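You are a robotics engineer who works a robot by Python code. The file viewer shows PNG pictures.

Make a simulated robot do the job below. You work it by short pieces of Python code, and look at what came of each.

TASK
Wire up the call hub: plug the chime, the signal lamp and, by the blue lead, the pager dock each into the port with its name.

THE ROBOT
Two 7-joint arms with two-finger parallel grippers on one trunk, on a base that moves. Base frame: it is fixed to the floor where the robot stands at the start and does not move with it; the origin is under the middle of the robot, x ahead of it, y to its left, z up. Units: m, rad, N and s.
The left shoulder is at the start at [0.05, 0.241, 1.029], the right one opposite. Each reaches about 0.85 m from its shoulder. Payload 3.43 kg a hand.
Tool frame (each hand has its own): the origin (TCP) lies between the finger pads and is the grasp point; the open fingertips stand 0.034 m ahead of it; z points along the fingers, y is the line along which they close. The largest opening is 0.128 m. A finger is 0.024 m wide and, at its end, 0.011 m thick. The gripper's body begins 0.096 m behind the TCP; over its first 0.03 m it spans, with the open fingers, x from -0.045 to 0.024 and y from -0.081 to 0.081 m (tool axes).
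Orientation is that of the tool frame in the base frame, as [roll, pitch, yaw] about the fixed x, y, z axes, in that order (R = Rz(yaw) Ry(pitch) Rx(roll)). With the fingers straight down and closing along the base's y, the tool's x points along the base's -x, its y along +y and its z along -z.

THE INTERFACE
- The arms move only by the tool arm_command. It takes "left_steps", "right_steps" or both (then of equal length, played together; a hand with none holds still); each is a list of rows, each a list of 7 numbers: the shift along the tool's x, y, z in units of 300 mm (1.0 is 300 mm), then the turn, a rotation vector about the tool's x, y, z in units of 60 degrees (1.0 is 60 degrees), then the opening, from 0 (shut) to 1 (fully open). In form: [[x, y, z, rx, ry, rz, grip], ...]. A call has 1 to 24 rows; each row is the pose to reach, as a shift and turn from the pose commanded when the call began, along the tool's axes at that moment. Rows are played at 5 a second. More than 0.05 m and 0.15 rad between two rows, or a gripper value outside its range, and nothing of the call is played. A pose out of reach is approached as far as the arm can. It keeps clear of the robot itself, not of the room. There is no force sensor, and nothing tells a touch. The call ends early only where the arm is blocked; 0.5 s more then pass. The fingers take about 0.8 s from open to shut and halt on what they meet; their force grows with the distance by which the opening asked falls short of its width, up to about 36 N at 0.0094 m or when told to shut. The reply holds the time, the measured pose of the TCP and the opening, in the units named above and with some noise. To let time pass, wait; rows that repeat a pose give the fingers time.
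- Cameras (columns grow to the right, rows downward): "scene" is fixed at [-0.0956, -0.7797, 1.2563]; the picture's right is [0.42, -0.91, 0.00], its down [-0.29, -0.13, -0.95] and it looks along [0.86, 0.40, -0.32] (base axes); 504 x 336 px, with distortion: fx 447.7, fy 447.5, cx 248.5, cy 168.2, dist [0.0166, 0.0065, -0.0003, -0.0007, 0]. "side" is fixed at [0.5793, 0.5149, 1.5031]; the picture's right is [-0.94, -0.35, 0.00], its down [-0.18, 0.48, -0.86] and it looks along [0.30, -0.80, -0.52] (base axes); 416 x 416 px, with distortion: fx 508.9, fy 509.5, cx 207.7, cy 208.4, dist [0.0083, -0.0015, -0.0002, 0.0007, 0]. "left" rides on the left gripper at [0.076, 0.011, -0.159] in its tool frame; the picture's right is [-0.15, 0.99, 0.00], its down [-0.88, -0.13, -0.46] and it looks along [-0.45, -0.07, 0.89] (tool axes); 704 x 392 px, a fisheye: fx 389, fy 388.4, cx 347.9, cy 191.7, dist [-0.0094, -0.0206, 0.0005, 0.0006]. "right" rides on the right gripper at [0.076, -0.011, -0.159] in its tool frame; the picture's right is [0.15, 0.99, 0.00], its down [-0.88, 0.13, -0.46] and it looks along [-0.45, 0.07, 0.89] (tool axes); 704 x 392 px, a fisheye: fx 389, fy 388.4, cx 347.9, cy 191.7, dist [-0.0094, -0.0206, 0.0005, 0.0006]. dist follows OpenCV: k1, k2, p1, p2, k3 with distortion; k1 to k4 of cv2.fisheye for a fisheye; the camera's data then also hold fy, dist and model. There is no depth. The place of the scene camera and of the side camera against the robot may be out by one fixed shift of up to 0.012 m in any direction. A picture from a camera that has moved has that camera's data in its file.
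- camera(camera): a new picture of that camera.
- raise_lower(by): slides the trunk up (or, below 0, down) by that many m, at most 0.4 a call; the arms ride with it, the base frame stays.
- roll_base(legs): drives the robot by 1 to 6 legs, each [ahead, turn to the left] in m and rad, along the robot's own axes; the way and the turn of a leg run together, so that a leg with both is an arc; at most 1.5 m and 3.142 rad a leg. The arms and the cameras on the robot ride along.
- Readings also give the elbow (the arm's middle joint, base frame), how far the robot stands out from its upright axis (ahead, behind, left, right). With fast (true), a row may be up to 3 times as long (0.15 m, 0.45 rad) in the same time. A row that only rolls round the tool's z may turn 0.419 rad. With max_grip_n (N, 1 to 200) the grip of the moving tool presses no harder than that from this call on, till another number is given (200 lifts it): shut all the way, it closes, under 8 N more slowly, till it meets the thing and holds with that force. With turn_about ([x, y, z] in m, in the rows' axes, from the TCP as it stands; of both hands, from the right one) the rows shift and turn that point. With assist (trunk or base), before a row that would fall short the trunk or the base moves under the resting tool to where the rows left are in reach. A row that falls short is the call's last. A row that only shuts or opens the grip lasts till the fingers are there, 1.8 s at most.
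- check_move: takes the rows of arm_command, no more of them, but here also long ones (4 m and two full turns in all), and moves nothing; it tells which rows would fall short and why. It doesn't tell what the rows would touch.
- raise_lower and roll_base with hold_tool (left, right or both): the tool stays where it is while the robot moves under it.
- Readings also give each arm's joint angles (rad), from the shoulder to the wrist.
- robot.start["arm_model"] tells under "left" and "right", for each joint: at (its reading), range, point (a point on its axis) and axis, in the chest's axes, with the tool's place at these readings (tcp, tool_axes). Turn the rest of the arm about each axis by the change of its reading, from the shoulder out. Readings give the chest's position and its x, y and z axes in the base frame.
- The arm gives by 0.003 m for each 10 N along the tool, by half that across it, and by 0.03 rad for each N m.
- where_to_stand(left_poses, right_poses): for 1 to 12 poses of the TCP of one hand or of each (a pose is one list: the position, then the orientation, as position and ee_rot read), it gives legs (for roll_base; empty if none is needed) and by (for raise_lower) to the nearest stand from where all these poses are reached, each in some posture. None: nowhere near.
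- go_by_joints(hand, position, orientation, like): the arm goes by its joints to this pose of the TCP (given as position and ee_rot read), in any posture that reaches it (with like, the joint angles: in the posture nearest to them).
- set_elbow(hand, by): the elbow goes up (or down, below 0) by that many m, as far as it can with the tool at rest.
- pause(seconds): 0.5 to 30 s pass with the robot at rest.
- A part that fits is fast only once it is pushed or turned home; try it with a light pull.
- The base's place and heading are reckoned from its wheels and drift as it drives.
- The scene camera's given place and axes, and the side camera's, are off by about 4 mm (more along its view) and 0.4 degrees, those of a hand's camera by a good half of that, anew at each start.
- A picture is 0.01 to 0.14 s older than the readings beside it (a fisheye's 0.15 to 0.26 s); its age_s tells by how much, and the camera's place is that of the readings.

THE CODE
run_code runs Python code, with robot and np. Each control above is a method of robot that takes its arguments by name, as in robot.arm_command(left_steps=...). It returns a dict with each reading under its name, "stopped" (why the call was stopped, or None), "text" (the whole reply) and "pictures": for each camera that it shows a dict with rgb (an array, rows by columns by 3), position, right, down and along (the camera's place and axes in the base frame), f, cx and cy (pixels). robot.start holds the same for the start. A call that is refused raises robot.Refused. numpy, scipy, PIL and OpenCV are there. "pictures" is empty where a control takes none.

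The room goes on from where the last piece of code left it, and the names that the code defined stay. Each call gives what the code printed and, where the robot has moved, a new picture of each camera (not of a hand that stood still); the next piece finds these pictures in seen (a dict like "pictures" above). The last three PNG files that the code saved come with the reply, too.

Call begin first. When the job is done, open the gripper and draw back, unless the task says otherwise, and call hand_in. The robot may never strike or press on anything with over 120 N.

Request:
begin()

```text
The code runs in /workdir/runs/start0.
time: 0.0
left_position: [0.5023, 0.0798, 1.0162]
left_ee_rot: [-3.141, 0.0, -3.14]
left_gripper_width: 0.1279
left_joint angles: [1.89, 0.253, -1.328, 1.178, -1.389, 1.981, -2.14]
left_elbow: [0.3406, 0.3009, 1.1294]
right_position: [0.3432, -0.2748, 0.964]
right_ee_rot: [3.141, 0.001, -3.141]
right_gripper_width: 0.1279
right_joint angles: [-0.284, 2.239, 0.635, 2.086, -0.888, 1.471, -2.351]
right_elbow: [0.1215, -0.4764, 1.2189]
trunk travel left (down, up): [-0.2, 0.201]
robot x, y, heading: [-0.0011, 0.0007, 0.001]
stands out: [0.549, 0.28, 0.37, 0.551]
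chest position: [-0.0001, 0.0007, 1.0289]
chest axes: [[1.0, 0.0, 0.0], [0.0, 1.0, 0.0], [0.0, 0.0, 1.0]]
at 0 s; pictures: scene, right, left, side
```

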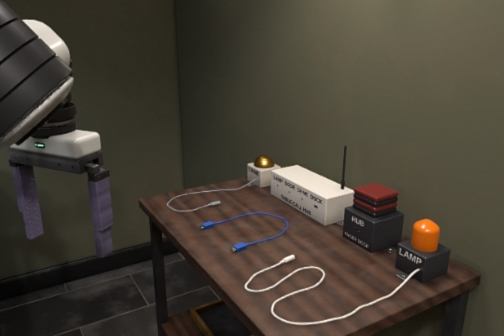

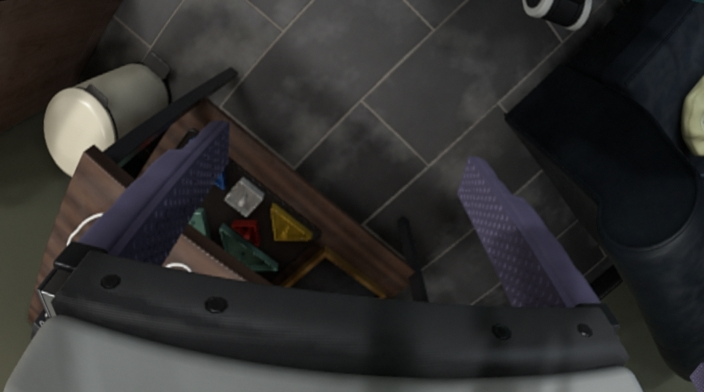

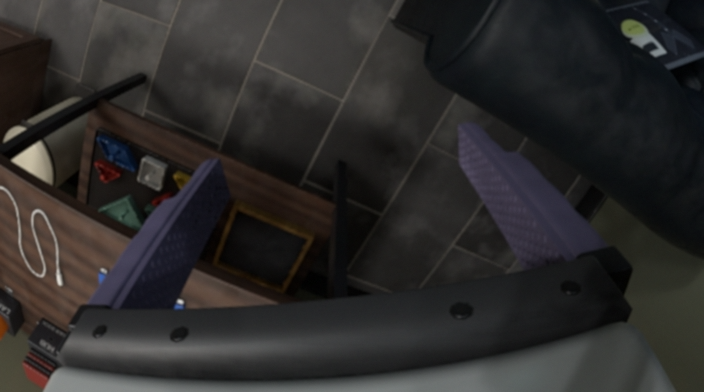

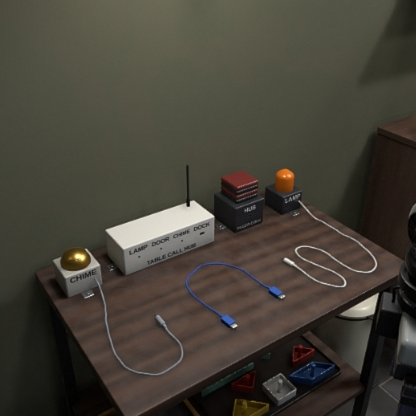

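```python
from PIL import Image
import cv2
S=robot.start
print(S.keys())
for k,v in S['pictures'].items():
    print(k,{a:(b if a!='rgb' else b.shape) for a,b in v.items()})
print(S['arm_model'])
def up(pic,name,box=None,s=3):
    im=Image.fromarray(pic['rgb'])
    if box: im=im.crop(box)
    im=im.resize((int(im.width*s),int(im.height*s)),Image.BICUBIC); im.save(name)
up(S['pictures']['scene'],'a.png',(130,130,490,336),4)
up(S['pictures']['side'],'b.png',(20,150,416,416),4)
```

```text
dict_keys(['stopped', 'text', 'time', 'left_position', 'left_ee_rot', 'left_gripper_width', 'left_joint angles', 'left_elbow', 'right_position', 'right_ee_rot', 'right_gripper_width', 'right_joint angles', 'right_elbow', 'trunk travel left (down, up)', 'robot x, y, heading', 'stands out', 'chest position', 'chest axes', 'pictures', 'arm_model'])
scene {'position': array([-0.0956, -0.7797,  1.2563]), 'right': array([ 0.4168, -0.909 ,  0.    ]), 'down': array([-0.2894, -0.1327, -0.948 ]), 'along': array([ 0.8617,  0.3951, -0.3184]), 'f': 447.7, 'cx': 248.5, 'cy': 168.2, 'fy': 447.5, 'dist': array([ 0.0166,  0.0065, -0.0003, -0.0007,  0.    ]), 'model': 'radial', 'age_s': 0.096, 'rgb': (336, 504, 3)}
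right {'position': array([ 0.268 , -0.2865,  1.122 ]), 'right': array([-0.1462,  0.9892,  0.0025]), 'down': array([0.8804, 0.129 , 0.4562]), 'along': array([ 0.4511,  0.0689, -0.8899]), 'f': 389.0, 'cx': 347.9, 'cy': 191.7, 'fy': 388.4, 'dist': array([-0.0094, -0.0206,  0.0005,  0.0006]), 'model': 'fisheye', 'age_s': 0.237, 'rgb': (392, 704, 3)}
left {'position': array([0.4258, 0.0895, 1.1754]), 'right': array([ 1.455e-01,  9.893e-01, -1.000e-04]), 'down': array([ 0.8809, -0.1295,  0.4554]), 'along': array([ 0.4505, -0.0663, -0.8904]), 'f': 389.0, 'cx': 347.9, 'cy': 191.7, 'fy': 388.4, 'dist': array([-0.0094, -0.0206,  0.0005,  0.0006]), 'model': 'fisheye', 'age_s': 0.196, 'rgb': (392, 704, 3)}
side {'position': array([0.5793, 0.5149, 1.5031]), 'right': array([-0.9362, -0.3515,  0.    ]), 'down': array([-0.181 ,  0.4821, -0.8572]), 'along': array([ 0.3013, -0.8025, -0.515 ]), 'f': 508.9, 'cx': 207.7, 'cy': 208.4, 'fy': 509.5, 'dist': array([ 0.0083, -0.0015, -0.0002,  0.0007,  0.    ]), 'model': 'radial', 'age_s': 0.099, 'rgb': (416, 416, 3)}
{'left': {'at': [1.89106, 0.25255, -1.3275, 1.1788, -1.38963, 1.98043, -2.13908], 'range': [[-1.15192, 2.96706], [-0.40143, 2.56563], [-2.56563, 2.56563], [0.03491, 2.51327], [-2.86234, 2.86234], [-2.00713, 2.00713], [-3.00197, 3.00197]], 'point': [[0.05, 0.1767, 0.0], [0.05, 0.2411, 0.0], [0.1355, 0.2644, 0.0283], [0.338, 0.2998, 0.1006], [0.4012, 0.2374, 0.1421], [0.5019, 0.0797, 0.2234], [0.5019, 0.0797, 0.1684]], 'axis': [[0.0, -1.0, 0.0], [-0.3148, 0.0, 0.9492], [-0.9191, -0.2499, -0.3048], [0.3626, -0.2333, -0.9023], [-0.4938, 0.773, -0.3983], [0.8428, 0.5383, -0.0001], [0.0001, 0.0001, 1.0]], 'slides': [False, False, False, False, False, False, False], 'tcp': [0.5019, 0.0797, -0.0126], 'tool_axes': [[-1.0, -0.0002, 0.0001], [-0.0002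, 1.0, -0.0001], [-0.0001, -0.0001, -1.0]]}, 'right': {'at': [-0.28379, 2.23891, 0.63513, 2.08619, -0.8889, 1.47061, -2.35166], 'range': [[-1.15192, 2.96706], [-0.40143, 2.56563], [-2.56563, 2.56563], [0.03491, 2.51327], [-2.86234, 2.86234], [-2.00713, 2.00713], [-3.00197, 3.00197]], 'point': [[0.05, -0.1768, 0.0], [0.05, -0.2412, 0.0], [0.0661, -0.3142, 0.0553], [0.1218, -0.4772, 0.1888], [0.201, -0.4194, 0.1917], [0.3439, -0.2752, 0.1713], [0.3438, -0.2752, 0.1163]], 'axis': [[0.0, -1.0, 0.0], [-0.96, 0.0, 0.28], [0.1734, -0.785, 0.5947], [-0.3927, 0.4986, 0.7728], [0.7004, 0.7067, -0.1001], [-0.7103, 0.7039, 0.0005], [-0.0004, 0.0004, -1.0]], 'slides': [False, False, False, False, False, False, False], 'tcp': [0.3438, -0.2751, -0.0647], 'tool_axes': [[-1.0, 0.0, 0.0004], [0.0, 1.0, 0.0004], [-0.0004, 0.0004, -1.0]]}}
at 0 s; pictures: a.png, b.png
```

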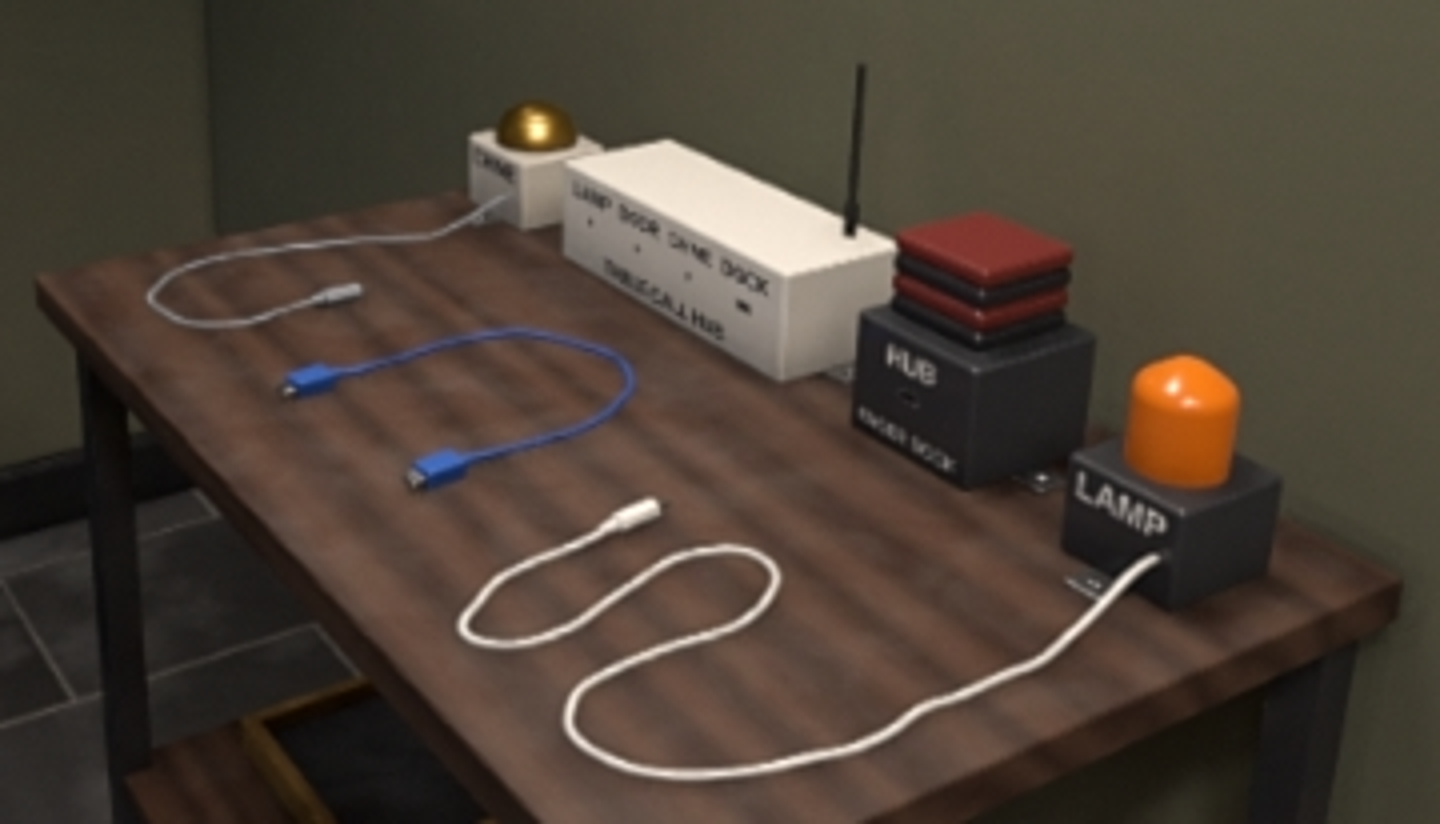

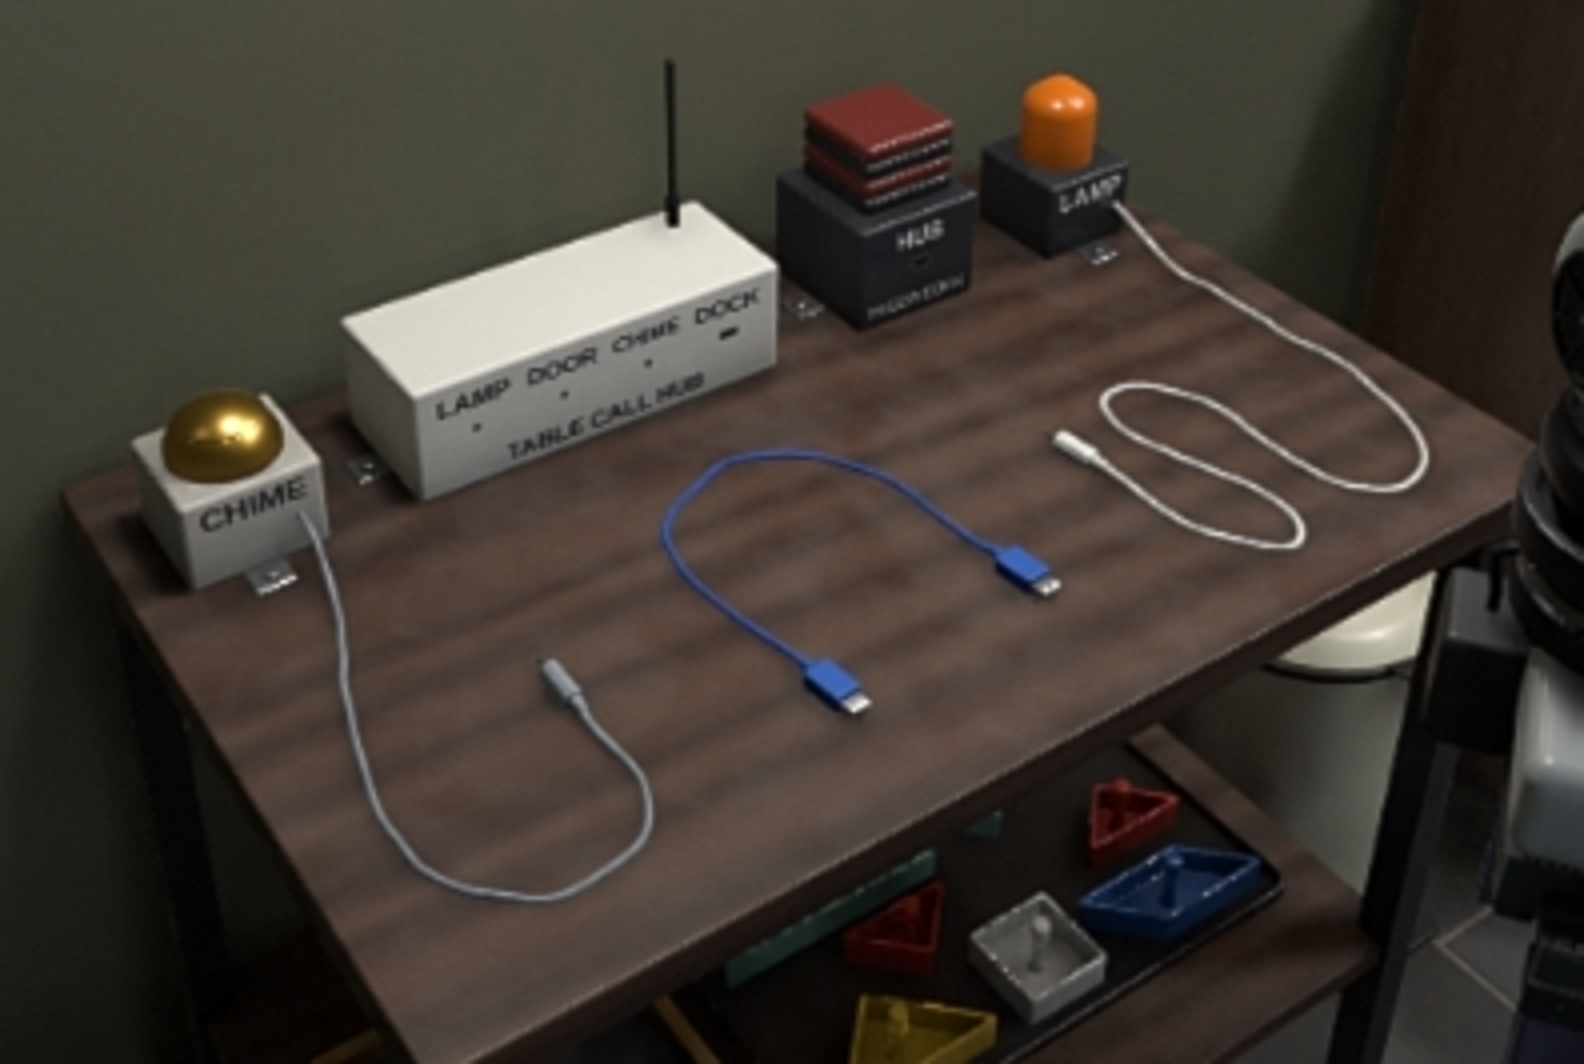

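```python
from scipy.spatial.transform import Rotation as Rot
np.set_printoptions(precision=4,suppress=True,linewidth=150)
def KK(p): return np.array([[p['f'],0,p['cx']],[0,p['fy'],p['cy']],[0,0,1.]])
def camR(p):
    M=np.array([p['right'],p['down'],p['along']]).T
    u,s,vt=np.linalg.svd(M); return u@vt
def ray(p,uv):
    pt=np.array(uv,float).reshape(1,1,2)
    if p['model']=='fisheye': n=cv2.fisheye.undistortPoints(pt,KK(p),np.array(p['dist'],float))[0,0]
    else: n=cv2.undistortPoints(pt,KK(p),np.array(p['dist'],float))[0,0]
    d=camR(p)@np.array([n[0],n[1],1.]); return np.array(p['position'],float),d/np.linalg.norm(d)
def proj(p,X):
    X=np.atleast_2d(np.array(X,float)); c=(X-p['position'])@camR(p)
    if p['model']=='fisheye': uv=cv2.fisheye.projectPoints(c.reshape(-1,1,3),np.zeros(3),np.zeros(3),KK(p),np.array(p['dist'],float))[0]
    else: uv=cv2.projectPoints(c.reshape(-1,1,3),np.zeros(3),np.zeros(3),KK(p),np.array(p['dist'],float))[0]
    return uv.reshape(-1,2)
def tri(rs):
    A=np.zeros((3,3));b=np.zeros(3)
    for o,d in rs:
        M=np.eye(3)-np.outer(d,d);A+=M;b+=M@o
    X=np.linalg.solve(A,b)
    return X,np.array([np.linalg.norm(np.cross(X-o,d)) for o,d in rs])
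def onz(p,uv,z):
    o,d=ray(p,uv); return o+d*(z-o[2])/d[2]
sc=S['pictures']['scene'];sd=S['pictures']['side']
f1=lambda x,y:(130+x/4-.375,130+y/4-.375); f2=lambda x,y:(20+x/4-.375,150+y/4-.375)
pts={'lamp_port':((590,222),(477,427)),'door':((637,248),(564,395)),'chime_port':((688,276),(648,363)),'dock_port':((743,306),(729,333)),
'hub_port':((908,398),(920,261)),'hubTFL':((566,164),(415,397)),'hubTFR':((785,277),(776,266)),'hubBFR':((781,379),(775,362)),'hubBFL':((564,255),(423,498)),
'ant':((861,65),(669,61)),'grayplug':((343,292),(561,680)),'blueL':((313,378),(832,680)),'blueR':((441,466),(1022,567)),'white':((637,512),(1076,447)),
'chime_exit':((505,198),(303,516)),'lamp_exit':((1160,558),(1117,205)),'tableFL':((38,277),(430,1090)),'dockTFL':((859,312),(864,225)),'dockTFR':((977,366),(975,194)),'dockBFR':((968,487),(969,289)),'lamptop':((1184,356),(1062,74))}
P0={}
for k,(a,b) in pts.items():
    X,e=tri([ray(sc,f1(*a)),ray(sd,f2(*b))]);P0[k]=X;print(k,X,e)
```

```text
lamp_port [ 1.073  -0.3382  0.7856] [0.0011 0.0011]
door [ 1.0395 -0.3871  0.7848] [0.0009 0.0009]
chime_port [ 1.0053 -0.4366  0.7845] [0.001 0.001]
dock_port [ 0.9706 -0.486   0.7844] [0.0007 0.0007]
hub_port [ 0.8822 -0.6131  0.7833] [0.001 0.001]
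hubTFL [ 1.0953 -0.3096  0.8205] [0.0014 0.0014]
hubTFR [ 0.9507 -0.5183  0.8189] [0.0015 0.0015]
hubBFR [ 0.9515 -0.5189  0.7459] [0.0004 0.0004]
hubBFL [ 1.0966 -0.3091  0.7466] [0.002 0.002]
ant [ 1.0307 -0.5396  0.9407] [0.0006 0.0006]
grayplug [ 0.9525 -0.195   0.7508] [0.0017 0.0017]
blueL [ 0.8194 -0.2456  0.7505] [0.0016 0.0016]
blueR [ 0.7488 -0.3711  0.7493] [0.0011 0.0011]
white [ 0.7459 -0.4934  0.7491] [0.0005 0.0005]
chime_exit [ 1.1348 -0.2431  0.7712] [0.0027 0.0027]
lamp_exit [ 0.7792 -0.7623  0.7687] [0.0008 0.0008]
tableFL [0.9044 0.0401 0.7396] [0.0013 0.0013]
dockTFL [ 0.9102 -0.5762  0.8232] [0.0036 0.0036]
dockTFR [ 0.8577 -0.653   0.8208] [0.0009 0.0009]
dockBFR [ 0.858  -0.6544  0.7442] [0.001 0.001]
lamptop [ 0.826  -0.7605  0.8636] [0.0014 0.0014]
at 0 s; pictures: none, as the robot has not moved
```

```python
th=np.arctan2(-0.570,0.822);U=np.array([np.cos(th),np.sin(th),0]);V=np.array([-np.sin(th),np.cos(th),0]);Z=np.array([0,0,1.])
T=lambda X:np.array([X@U,X@V,X[2]])
for k in P0: print(k,T(P0[k]))
white=[(1117,205),(1180,272),(1300,343),(1390,400),(1425,455),(1390,490),(1320,478),(1230,412),(1150,384),(1105,400),(1130,435),(1230,475),(1300,525),(1270,547),(1180,525),(1100,460)]
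blue=[(808,663),(740,620),(680,565),(667,520),(720,462),(790,454),(880,475),(940,518),(1000,553)]
gray=[(303,516),(335,600),(346,700),(370,800),(430,875),(530,900),(620,865),(650,810),(625,755),(580,700)]
for n,L in (('white',white),('blue',blue),('gray',gray)):
    X=np.array([T(onz(sd,f2(*p),0.747)) for p in L]);print(n,np.linalg.norm(np.diff(X,axis=0),axis=1).sum());print(X[:,:2].T)
pl=S['pictures']['left'];pr=S['pictures']['right']
for n,p,uv,z in [('legR',pl,(142,78),0),('legL',pl,(341,163),0),('legR',pr,(233,73),0),('legL',pr,(404,219),0),('sofa',pl,(393,18),0),('sofa',pr,(507,118),0),('sofa top',pl,(428,68),0.5),('wheel',pr,(560,15),0.05),('bin',pr,(160,62),0)]:
    X=onz(p,uv,z);print(n,X,T(X))
up(pl,'a.png',None,2);up(pr,'b.png',None,2)
```

```text
lamp_port [1.0745 0.3335 0.7856]
door [1.0748 0.2742 0.7848]
chime_port [1.0749 0.2141 0.7845]
dock_port [1.0746 0.1538 0.7844]
hub_port [ 1.0744 -0.0011  0.7833]
hubTFL [1.0765 0.3697 0.8205]
hubTFR [1.0766 0.1158 0.8189]
hubBFR [1.0776 0.1157 0.7459]
hubBFL [1.0773 0.3708 0.7466]
ant [1.1544 0.1439 0.9407]
grayplug [0.8938 0.3826 0.7508]
blueL [0.8133 0.2651 0.7505]
blueR [0.8268 0.1217 0.7493]
white [0.8941 0.0196 0.7491]
chime_exit [1.071  0.4469 0.7712]
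lamp_exit [ 1.0747 -0.1824  0.7687]
tableFL [0.7204 0.5483 0.7396]
dockTFL [1.0763 0.0452 0.8232]
dockTFR [ 1.0769 -0.0478  0.8208]
dockBFR [ 1.078  -0.0488  0.7442]
lamptop [ 1.1121 -0.1542  0.8636]
white 0.9131373256572216
[[ 1.0997  1.0061  0.8972  0.8202  0.7696  0.7588  0.7904  0.8687  0.9195  0.923   0.8868  0.8232  0.7666  0.7627  0.8063  0.8786]
 [-0.2091 -0.1805 -0.1822 -0.1802 -0.1524 -0.1078 -0.0823 -0.0873 -0.0674 -0.0315 -0.0186 -0.04   -0.0388 -0.0096  0.0186  0.0142]]
blue 0.4102044229595659
[[0.836  0.8846 0.942  0.9801 1.0086 0.9908 0.943  0.8907 0.8467]
 [0.265  0.2757 0.2777 0.2621 0.2056 0.1659 0.1334 0.1296 0.1213]]
gray 0.5129842454238849
[[1.1048 1.0262 0.9509 0.8804 0.8212 0.7812 0.7752 0.7963 0.8345 0.8813]
 [0.4357 0.4515 0.4799 0.4998 0.497  0.4654 0.4199 0.3897 0.3805 0.3793]]
legR [ 0.4986 -0.6154  0.    ] [ 0.7604 -0.2216  0.    ]
legL [ 0.9126 -0.005   0.    ] [0.7528 0.5159 0.    ]
legR [ 0.4945 -0.5943  0.    ] [ 0.745  -0.2066  0.    ]
legL [0.9123 0.0041 0.    ] [0.7474 0.5232 0.    ]
sofa [0.471  0.2169 0.    ] [0.2634 0.4466 0.    ]
sofa [0.5041 0.2601 0.    ] [0.2661 0.501  0.    ]
sofa top [0.5467 0.2136 0.5   ] [0.3275 0.487  0.5   ]
wheel [0.1376 0.3319 0.05  ] [-0.0761  0.3512  0.05  ]
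bin [ 0.4744 -0.8404  0.    ] [ 0.8688 -0.4203  0.    ]
at 0 s; pictures: a.png, b.png
```

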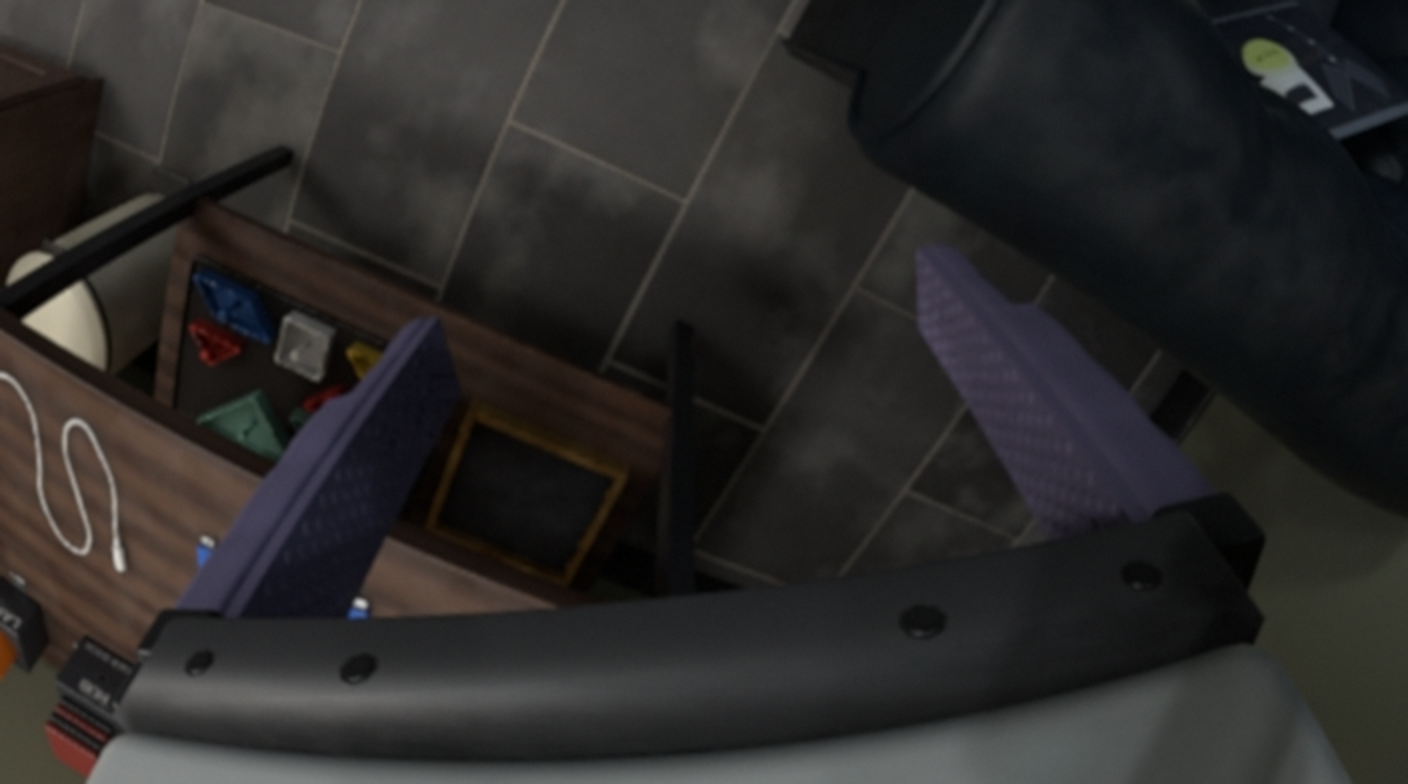

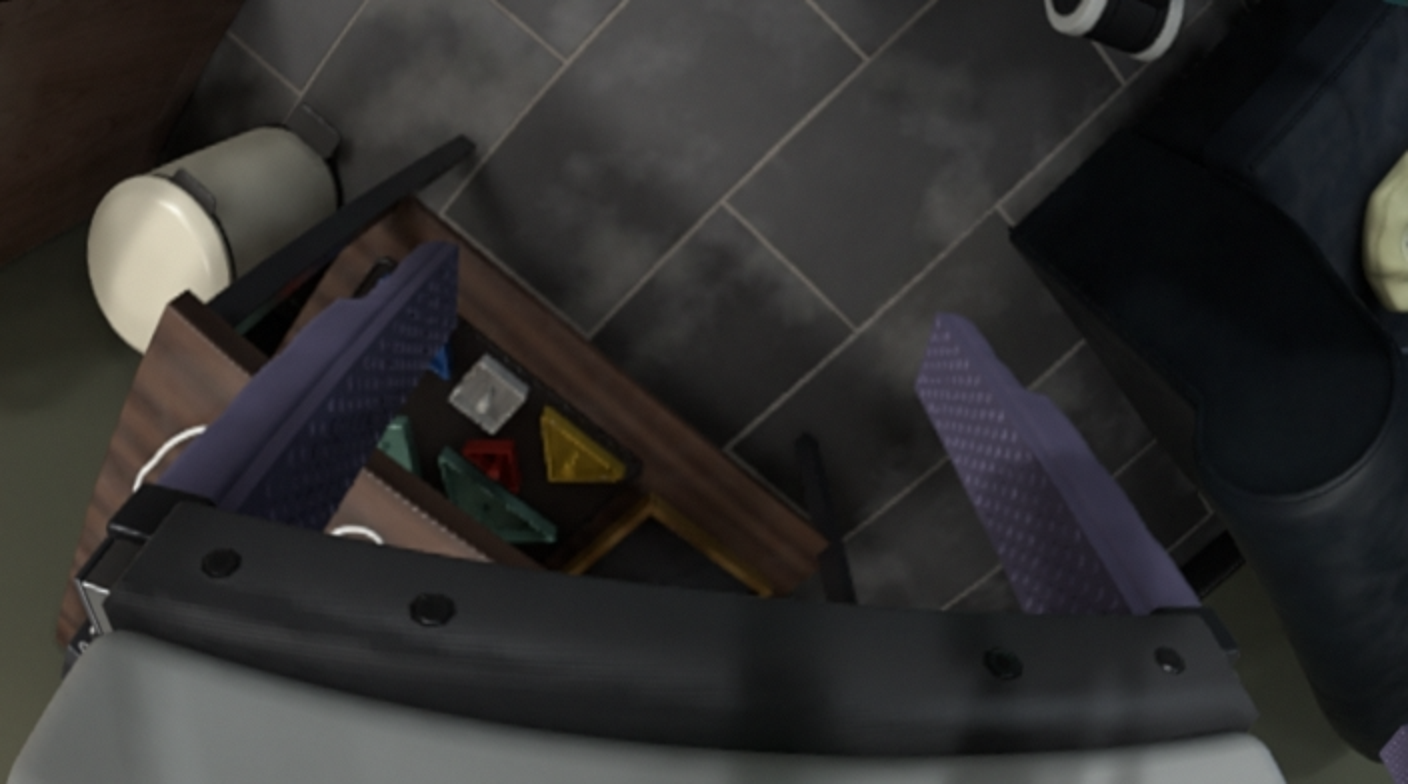

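```python
last={'r':S}
G={'left':1.0,'right':1.0}
def upd(r):
    if 'left_position' in r: last['r']=r
    if r.get('stopped'): print('STOPPED',r['stopped'])
    return r
def pose(h,r=None):
    r=r or last['r']; return np.array(r[h+'_position']),Rot.from_euler('xyz',r[h+'_ee_rot']).as_matrix()
def rows_for(p0,R0,way,g0,step=0.03,astep=0.12):
    rows=[];p,R,g=p0,R0,g0
    for (p1,R1,g1) in way:
        rv=Rot.from_matrix(R.T@R1).as_rotvec()
        n=max(1,int(np.ceil(np.linalg.norm(p1-p)/step-1e-6)),int(np.ceil(np.linalg.norm(rv)/astep-1e-6)))
        for i in range(1,n+1):
            s=i/n;pp=p+(p1-p)*s;RR=R@Rot.from_rotvec(rv*s).as_matrix()
            rows.append((pp,RR,g1))
        p,R,g=p1,R1,g1
    return rows
def rel(p0,R0,rows):
    return [[float(x) for x in list(R0.T@(p-p0)/0.3)+list(Rot.from_matrix(R0.T@R).as_rotvec()/(np.pi/3))+[g]] for p,R,g in rows]
CMD={h:pose(h) for h in ('left','right')}
def sync():
    for h in CMD: CMD[h]=pose(h)
def mv(h,p=None,R=None,g=None,step=0.03,astep=0.12,way=None,**kw):
    p0,R0=CMD[h]
    if g is None: g=G[h]
    if way is None: way=[(p0 if p is None else np.array(p,float),R0 if R is None else R,g)]
    rows=rows_for(p0,R0,way,G[h],step,astep)
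    while rows:
        ch,rows=rows[:20],rows[20:]
        r=upd(robot.arm_command(**{h+'_steps':rel(*CMD[h],ch)},**kw))
        CMD[h]=(ch[-1][0],ch[-1][1]);G[h]=ch[-1][2]
        if r.get('stopped'):
            print(r['text']);CMD[h]=pose(h);break
    pm,Rm=pose(h)
    print(h,'at',T(pm),'err mm',T(pm-CMD[h][0])*1000,'deg',np.degrees(T(Rot.from_matrix(Rm@CMD[h][1].T).as_rotvec())).round(2),'w',r[h+'_gripper_width'])
    return r
def Rdown(yaw,pitch=0):
    # yaw: base heading of tool -x ; pitch>0: fingers lean toward that heading
    return Rot.from_euler('z',yaw).as_matrix()@Rot.from_euler('y',-pitch).as_matrix()@np.diag([-1.,1,-1])
W=lambda u,v,z:U*u+V*v+Z*z
r=mv('right',R=Rdown(0,-0.7),p=[0.33,-0.2748,1.0])
print(r['text'])
```

```text
right at [ 0.4278 -0.0382  0.9997] err mm [ 0.0636 -0.4427 -0.3   ] deg [ 0.09  0.06 -0.  ] w 0.1279
time: 1.7
left_position: [0.5022, 0.0797, 1.0164]
left_ee_rot: [-3.141, 0.0, -3.14]
left_gripper_width: 0.1279
left_joint angles: [1.892, 0.253, -1.328, 1.178, -1.389, 1.981, -2.14]
left_elbow: [0.3406, 0.3009, 1.1294]
right_position: [0.3298, -0.2752, 0.9997]
right_ee_rot: [3.139, -0.7, -3.14]
right_gripper_width: 0.1279
right_joint angles: [-0.668, 2.492, 0.7, 1.574, -0.503, 1.991, -2.541]
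right_elbow: [0.2195, -0.4184, 1.2189]
right joints allow a turn about the tool's z of: [5.585, -0.349]
trunk travel left (down, up): [-0.2, 0.201]
robot x, y, heading: [-0.0011, 0.0007, 0.001]
stands out: [0.549, 0.28, 0.37, 0.493]
chest position: [-0.0002, 0.0006, 1.0287]
chest axes: [[1.0, -0.0001, 0.0002], [0.0001, 1.0, 0.0001], [-0.0002, -0.0001, 1.0]]
at 2 s; pictures: scene, right, side
```

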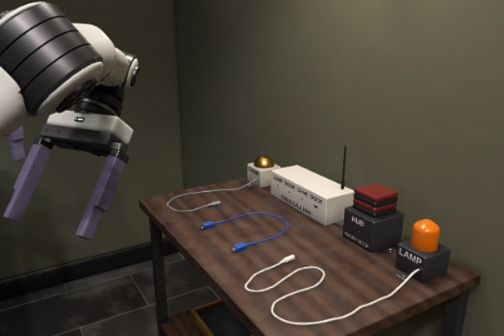

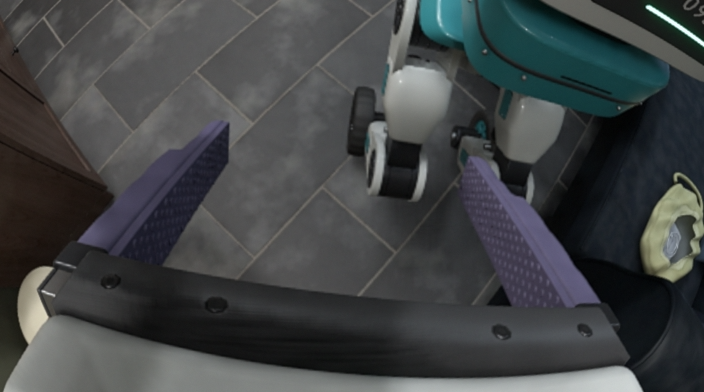

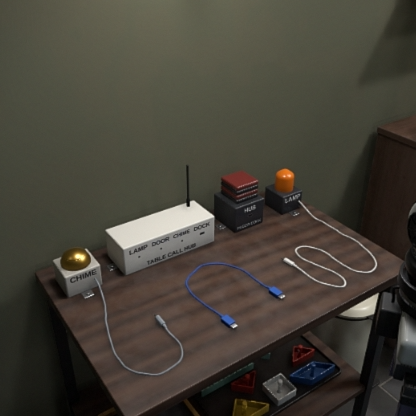

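```python
p2=seen['right']
print(tri([ray(pr,(555,20)),ray(p2,(515,195))]))
for z in (0.2,0.3,0.4): print(z,onz(p2,(395,198),z),onz(p2,(515,203),z))
print(onz(p2,(358,120),0.08))
def P6(p,R): return [float(x) for x in list(p)+list(Rot.from_matrix(R).as_euler('xyz'))]
for pit in (0,0.3,0.5):
  for h in ('left','right'):
    ps=[P6(W(1.05,v,0.815),Rdown(th,pit)) for v in ((0.333,0.214) if h=='left' else (0.154,0.0))]
    try:
        r=robot.where_to_stand(**{h+'_poses':ps});print(pit,h,r['text'])
    except Exception as e: print(e)
```

```text
(array([0.2163, 0.0104, 0.6217]), array([0.0129, 0.0129]))
0.2 [ 0.1476 -0.0921  0.2   ] [0.1159 0.2639 0.2   ]
0.3 [ 0.1709 -0.112   0.3   ] [0.1425 0.2074 0.3   ]
0.4 [ 0.1942 -0.132   0.4   ] [0.1691 0.1508 0.4   ]
[-0.1084 -0.2022  0.08  ]
0 left legs: [[0.0, -0.541], [0.4373, 0.0], [0.0, -0.506]]
by: 0.0
0 right legs: [[0.0, -0.38], [0.4039, 0.0], [0.0, 0.642]]
by: 0.0
0.3 left legs: [[0.0, -0.644], [0.375, 0.0], [0.0, -0.403]]
by: 0.0
0.3 right legs: [[0.0, -0.197], [0.3824, 0.0], [0.0, 0.197]]
by: 0.0
0.5 left legs: [[0.0, -0.541], [0.4373, 0.0], [0.0, 0.017]]
by: 0.0
0.5 right legs: [[0.0, -0.197], [0.3824, 0.0], [0.0, 0.197]]
by: 0.0
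at 2 s; pictures: scene, side
```

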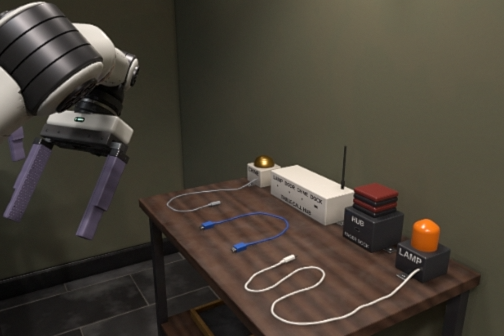

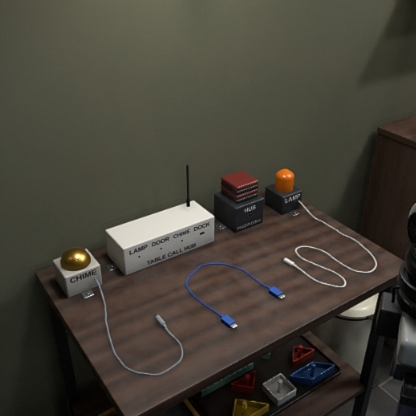

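```python
mv('right',R=Rdown(0,0),p=[0.36,-0.25,1.0])
tgt=W(0.44,0.14,0);a=np.arctan2(tgt[1],tgt[0]);d=np.hypot(*tgt[:2])
r=upd(robot.roll_base(legs=[[0,float(a)],[float(d),0],[0,float(th-a)]]));sync();print(r['text'])
```

```text
right at [0.4387 0.0005 1.0007] err mm [0.4295 0.7846 0.7   ] deg [0.17 0.12 0.15] w 0.1279
time: 8.4
left_position: [0.9012, -0.3515, 1.0162]
left_ee_rot: [3.141, 0.0, 2.542]
left_gripper_width: 0.1279
left_joint angles: [1.892, 0.251, -1.326, 1.178, -1.389, 1.981, -2.14]
left_elbow: [0.8887, -0.0747, 1.129]
right_position: [0.5983, -0.5447, 1.0006]
right_ee_rot: [3.141, -0.002, 2.543]
right_gripper_width: 0.1279
right_joint angles: [-0.353, 2.339, 0.763, 1.951, -0.812, 1.531, -2.347]
right_elbow: [0.3026, -0.591, 1.2353]
trunk travel left (down, up): [-0.2, 0.201]
robot x, y, heading: [0.4403, -0.1348, -0.598]
stands out: [0.549, 0.28, 0.369, 0.528]
chest position: [0.4419, -0.1345, 1.0283]
chest axes: [[0.8252, -0.5648, 0.0], [0.5648, 0.8252, 0.0001], [-0.0001, -0.0001, 1.0]]
at 8 s; pictures: scene, right, left, side
```

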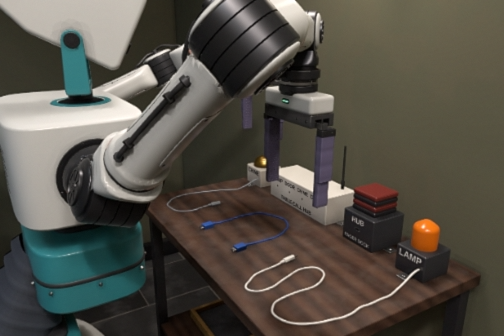

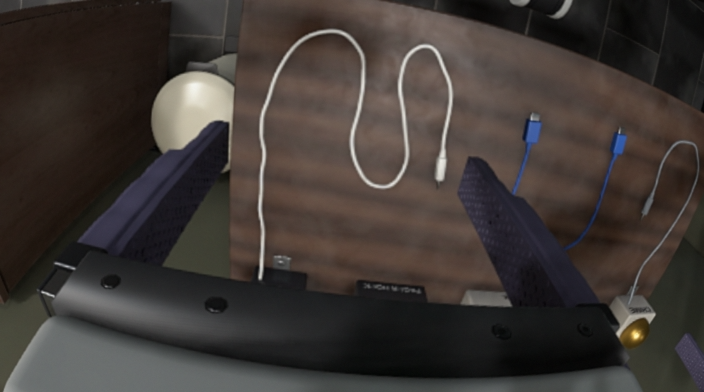

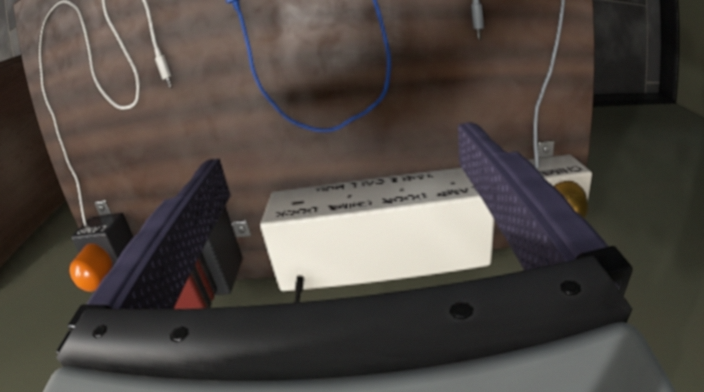

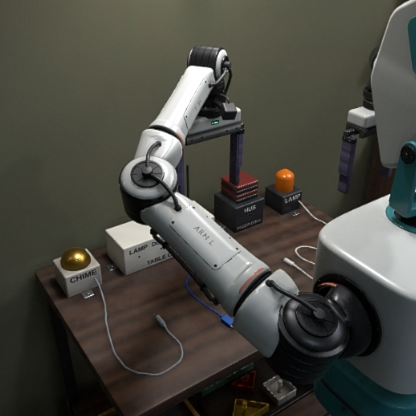

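```python
r=upd(robot.roll_base(legs=[[0.05,0]]));sync()
AM=S['arm_model']
def fk(h,q,r=None,allp=False):
    r=r or last['r'];m=AM[h];M=np.eye(4);pts=[]
    for i in range(7):
        pts.append(M[:3,:3]@np.array(m['point'][i])+M[:3,3])
        a=np.array(m['axis'][i]);a=a/np.linalg.norm(a);Ri=Rot.from_rotvec(a*(q[i]-m['at'][i])).as_matrix();p=np.array(m['point'][i])
        E=np.eye(4);E[:3,:3]=Ri;E[:3,3]=p-Ri@p;M=M@E
    C=np.array(r['chest axes']).T;c=np.array(r['chest position'])
    p=c+C@(M[:3,:3]@np.array(m['tcp'])+M[:3,3]);R=C@M[:3,:3]@np.array(m['tool_axes']).T
    if allp: return p,R,[c+C@x for x in pts]
    return p,R
for h in CMD: print(fk(h,r[h+'_joint angles'])[0],pose(h)[0])
mv('left',p=W(0.85,0.33,0.88),R=Rdown(th))
r=mv('right',p=W(0.86,0.06,0.88),R=Rdown(th))
print(r['text'])
```

```text
STOPPED stopped in leg 1: the robot was blocked (the scanner: something stands in the base's way); the commanded pose is now the measured one
[ 0.9095 -0.3578  1.0147] [ 0.9105 -0.3587  1.0146]
[ 0.608  -0.5506  0.9999] [ 0.6079 -0.5506  1.0026]
left at [0.8513 0.3304 0.8815] err mm [1.2751 0.3703 1.5   ] deg [-0.09 -0.06  0.38] w 0.1279
right at [0.8525 0.0339 0.8952] err mm [ -7.4881 -26.0607  15.2   ] deg [ 0.03  0.06 -0.07] w 0.1279
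time: 14.5
left_position: [0.8855, -0.214, 0.8821]
left_ee_rot: [-3.141, 0.002, 2.534]
left_gripper_width: 0.1279
left_joint angles: [1.824, 0.82, -1.58, 1.995, -1.344, 1.656, -1.967]
left_elbow: [0.9311, 0.0826, 1.0892]
right_position: [0.7199, -0.4579, 0.8952]
right_ee_rot: [3.141, -0.001, 2.534]
right_gripper_width: 0.1279
right_joint angles: [-1.161, 2.56, 1.419, 1.899, -1.222, 1.534, -1.848]
right_elbow: [0.4756, -0.6345, 1.1352]
right hand out of reach, approached as far as the arm can: row 7 (row 7: joint 1, 2 at its end (1 is at the shoulder); short by 0.008 m and 0.0 rad)
right joints allow a turn about the tool's z of: [4.712, -1.047]
trunk travel left (down, up): [-0.2, 0.201]
robot x, y, heading: [0.453, -0.1412, -0.597]
stands out: [0.446, 0.28, 0.513, 0.455]
chest position: [0.451, -0.1405, 1.0289]
chest axes: [[0.8251, -0.5649, 0.0001], [0.5649, 0.8251, -0.0001], [-0.0001, 0.0001, 1.0]]
at 15 s; pictures: scene, right, left, side
```

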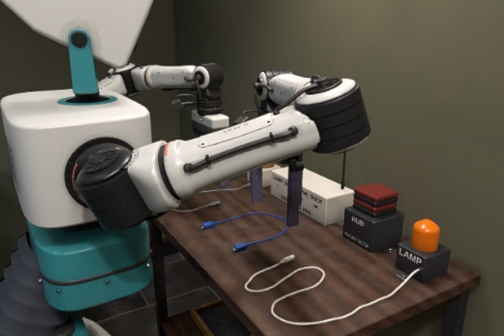

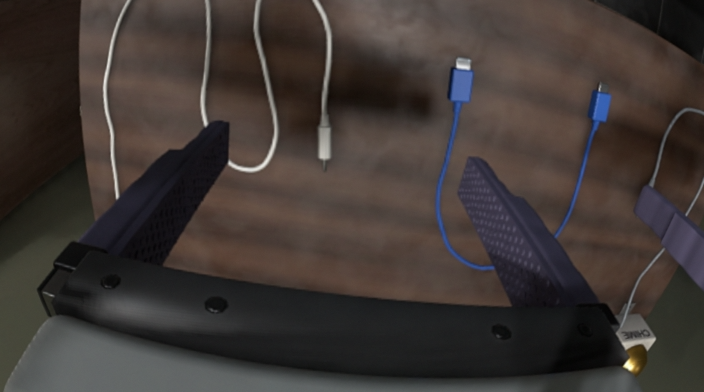

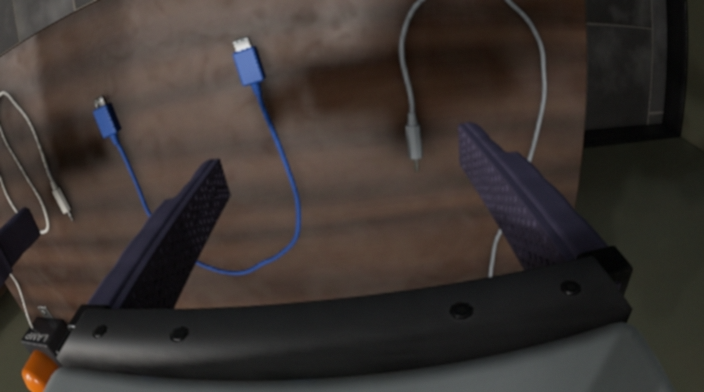

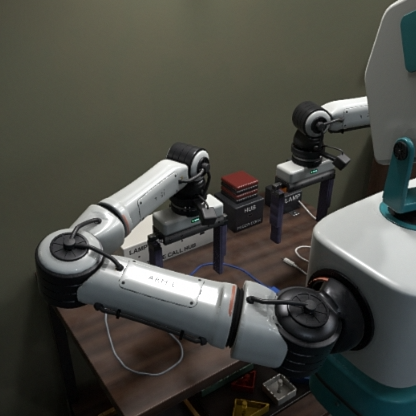

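```python
CMD['right']=pose('right')
def mv(h,p=None,R=None,g=None,step=0.03,astep=0.12,way=None,quiet=False,**kw):
    p0,R0=CMD[h]
    if g is None: g=G[h]
    if way is None: way=[(p0 if p is None else np.array(p,float),R0 if R is None else R,g)]
    rows=rows_for(p0,R0,way,G[h],step,astep);bad=False
    while rows:
        ch,rows=rows[:20],rows[20:]
        r=upd(robot.arm_command(**{h+'_steps':rel(*CMD[h],ch)},**kw))
        CMD[h]=(ch[-1][0],ch[-1][1]);G[h]=ch[-1][2]
        if r.get('stopped') or 'out of reach' in r['text'] or 'short by' in r['text']:
            print([l for l in r['text'].split('\n') if 'short' in l or 'stopp' in l or 'reach' in l]);CMD[h]=pose(h);bad=True;break
    pm,Rm=pose(h)
    if not quiet: print(h,'at',T(pm),'err mm',(T(pm-CMD[h][0])*1000).round(1),'deg',np.degrees(T(Rot.from_matrix(Rm@CMD[h][1].T).as_rotvec())).round(2),'w',r[h+'_gripper_width'],'q',r[h+'_joint angles'])
    if bad: raise RuntimeError('move fell short')
    return r
from scipy.optimize import least_squares
def ik(h,p,R,q0,w=0.01,margin=0.03):
    lo=np.array(AM[h]['range'])[:,0]+margin;hi=np.array(AM[h]['range'])[:,1]-margin
    q0=np.clip(q0,lo+1e-3,hi-1e-3)
    def f(q):
        pp,RR=fk(h,q);return np.r_[(pp-p)*10,Rot.from_matrix(RR@R.T).as_rotvec()*2,w*(q-q0)]
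    s=least_squares(f,q0,bounds=(lo,hi));e=f(s.x)
    return s.x,np.linalg.norm(e[:3])/10,np.linalg.norm(e[3:6])/2
def crop(pic,c,hw,s,hh=None):
    hh=hh or hw;x0,y0=int(round(c[0]))-hw,int(round(c[1]))-hh
    im=Image.fromarray(pic['rgb']).crop((x0,y0,x0+2*hw,y0+2*hh)).resize((2*hw*s,2*hh*s),Image.BICUBIC);return im,(x0,y0)
def sheet(ims,name):
    Wd=sum(i.width for i in ims);H=max(i.height for i in ims);o=Image.new('RGB',(Wd,H));x=0
    for i in ims:o.paste(i,(x,0));x+=i.width
    o.save(name)
A1=dict(seen)
sheet([crop(seen['right'],c,25,8,40)[0] for c in ((324,145),(461,85),(600,105))],'a.png')
sheet([crop(seen['left'],c,25,8,40)[0] for c in ((413,142),(248,62),(105,117))],'b.png')
for h,qq in (('left',[1.82,0.82,-1.58,1.9,-1.34,1.65,-1.97]),('right',[1.82,0.82,-1.58,1.9,-1.34,1.65,-1.97]),('right',[1.82,0.82,-1.58,1.9,1.34,-1.65,1.0])):
    for (u,v) in ((1.055,0.333),(1.055,0.214),(1.055,0.154),(1.055,0),(0.89,0.02),(0.82,0.12),(0.82,0.265)):
        q,e,ea=ik(h,W(u,v,0.812 if u>1 else 0.78),Rdown(th),np.array(qq));print(h,u,v,q.round(2),round(e,4),round(ea,3),T(fk(h,q,allp=True)[2][3]))
```

```text
left 1.055 0.333 [ 1.65  0.38 -1.67  0.97 -1.47  1.55 -2.56] 0.0 0.0 [0.7932 0.4808 1.0509]
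left 1.055 0.214 [ 1.64  0.07 -1.67  0.76 -1.45  1.56 -2.46] 0.0 0.0 [0.8092 0.3871 1.0494]
left 1.055 0.154 [ 1.63 -0.16 -1.67  0.49 -1.44  1.57 -2.5 ] 0.0 0.0 [0.8024 0.3172 1.0453]
left 1.055 0 [ 1.6  -0.37 -1.57  0.45 -1.56  1.41 -2.33] 0.0305 0.178 [0.7815 0.2535 1.0372]
left 0.89 0.02 [ 1.62 -0.19 -1.68  1.15 -1.48  1.48 -1.81] 0.0 0.0 [0.7999 0.3057 1.0415]
left 0.82 0.12 [ 1.64  0.17 -1.68  1.78 -1.53  1.47 -1.55] 0.0 0.0 [0.8073 0.4188 1.0468]
left 0.82 0.265 [ 1.64  0.65 -1.69  2.09 -1.56  1.48 -1.72] 0.0 0.0 [0.7558 0.5573 1.0443]
right 1.055 0.333 [ 1.59 -0.37 -1.57  0.52 -1.57  1.33 -2.24] 0.0445 0.255 [0.7828 0.0335 1.0352]
right 1.055 0.214 [ 1.61 -0.37 -1.57  0.27 -1.55  1.53 -2.49] 0.0109 0.064 [0.7827 0.0335 1.0387]
right 1.055 0.154 [ 1.62 -0.26 -1.68  0.33 -1.44  1.58 -2.54] 0.0001 0.0 [0.7955 0.0017 1.0425]
right 1.055 0 [ 1.65  0.29 -1.67  0.94 -1.46  1.55 -2.49] 0.0 0.0 [ 0.8046 -0.1665  1.0511]
right 0.89 0.02 [ 1.64  0.59 -1.69  1.82 -1.54  1.47 -1.91] 0.0 0.0 [ 0.7707 -0.2546  1.0442]
right 0.82 0.12 [ 1.64  0.33 -1.68  1.9  -1.54  1.47 -1.56] 0.0 0.0 [ 0.802  -0.1786  1.0462]
right 0.82 0.265 [ 1.64 -0.14 -1.68  1.45 -1.49  1.46 -1.55] 0.0 0.0 [ 0.8052 -0.0338  1.0465]
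right 1.055 0.333 [ 1.59 -0.37 -1.57  0.52  1.57 -1.33  0.9 ] 0.0444 0.255 [0.7828 0.0335 1.0352]
right 1.055 0.214 [ 1.6  -0.37 -1.57  0.27  1.58 -1.53  0.65] 0.0108 0.064 [0.7827 0.0335 1.0385]
right 1.055 0.154 [ 1.59 -0.26 -1.48  0.34  1.49 -1.62  0.6 ] 0.0001 0.0 [0.796  0.0011 1.036 ]
right 1.055 0 [ 1.58  0.29 -1.52  0.94  1.54 -1.62  0.66] 0.0 0.0 [ 0.8052 -0.1671  1.033 ]
right 0.89 0.02 [ 1.56  0.6  -1.6   1.82  1.55 -1.54  1.23] 0.0 0.0 [ 0.7704 -0.2559  1.0255]
right 0.82 0.12 [ 1.55  0.33 -1.59  1.91  1.54 -1.55  1.58] 0.0 0.0 [ 0.802  -0.1802  1.0226]
right 0.82 0.265 [ 1.53 -0.14 -1.57  1.45  1.53 -1.58  1.59] 0.0 0.0 [ 0.8058 -0.0355  1.0155]
at 15 s; pictures: a.png, b.png
```

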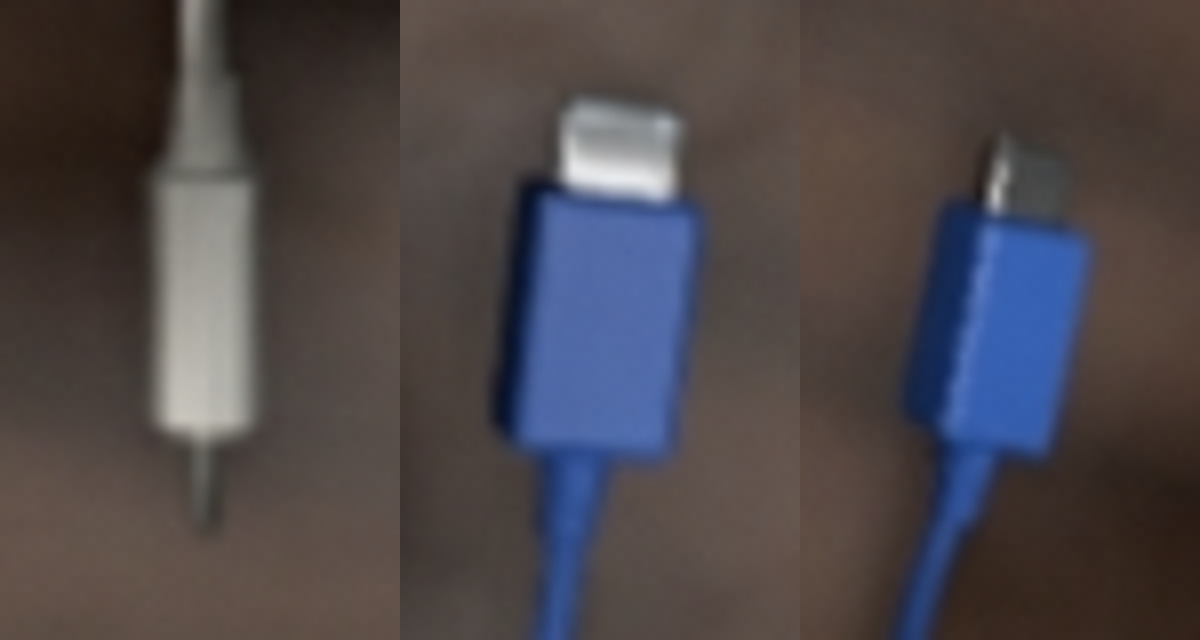

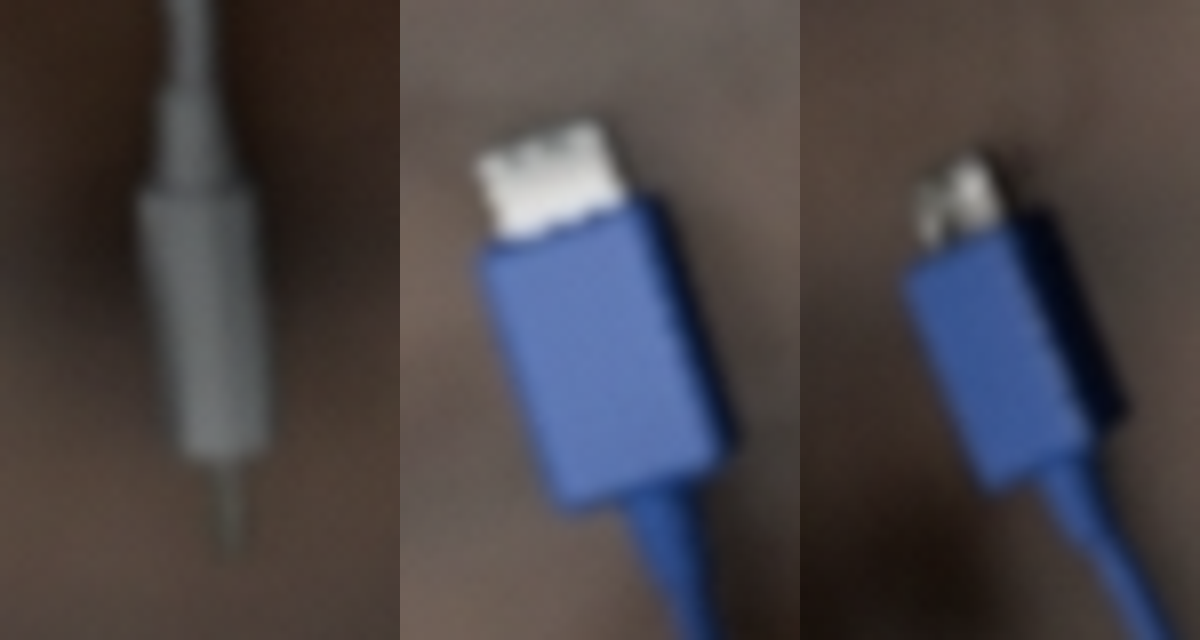

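```python
mv('right',p=W(0.88,-0.08,1.05),R=Rdown(th))
def gbj(h,p,R,like):
    r=upd(robot.go_by_joints(hand=h,position=[float(x) for x in p],orientation=[float(x) for x in Rot.from_matrix(R).as_euler('xyz')],like=[float(x) for x in like]))
    CMD[h]=(np.array(p),R);pm,Rm=pose(h);print(h,T(pm),(pm-p)*1000,r[h+'_joint angles']);return r
q,e,ea=ik('right',W(0.90,-0.08,1.05),Rdown(th),np.array([1.9,0.7,-1.3,1.7,-1.5,1.8,-1.9]));print(q,e,ea)
r=gbj('right',W(0.90,-0.08,1.05),Rdown(th),q);print(r['text'])
```

```text
right at [ 0.8811 -0.0815  1.0506] err mm [ 1.1 -1.5  0.6] deg [0.21 0.06 0.04] w 0.1279 q [-0.761, 2.423, 1.264, 1.574, -0.967, 1.813, -2.299]
[ 2.1259  0.7016 -1.5381  1.5005 -1.1497  1.9771 -2.2415] 4.288460238137729e-06 3.549895627839231e-05
Traceback (most recent call last):
  File "code9", line 7, in <module>
    r=gbj('right',W(0.90,-0.08,1.05),Rdown(th),q);print(r['text'])
  File "code9", line 4, in gbj
    r=upd(robot.go_by_joints(hand=h,position=[float(x) for x in p],orientation=[float(x) for x in Rot.from_matrix(R).as_euler('xyz')],like=[float(x) for x in like]))
          ~~~~~~~~~~~~~~~~~~^^^^^^^^^^^^^^^^^^^^^^^^^^^^^^^^^^^^^^^^^^^^^^^^^^^^^^^^^^^^^^^^^^^^^^^^^^^^^^^^^^^^^^^^^^^^^^^^^^^^^^^^^^^^^^^^^^^^^^^^^^^^^^^^^^^^^^^^
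Refused: it found no way there; nothing moved
at 16 s; pictures: scene, right, side
```

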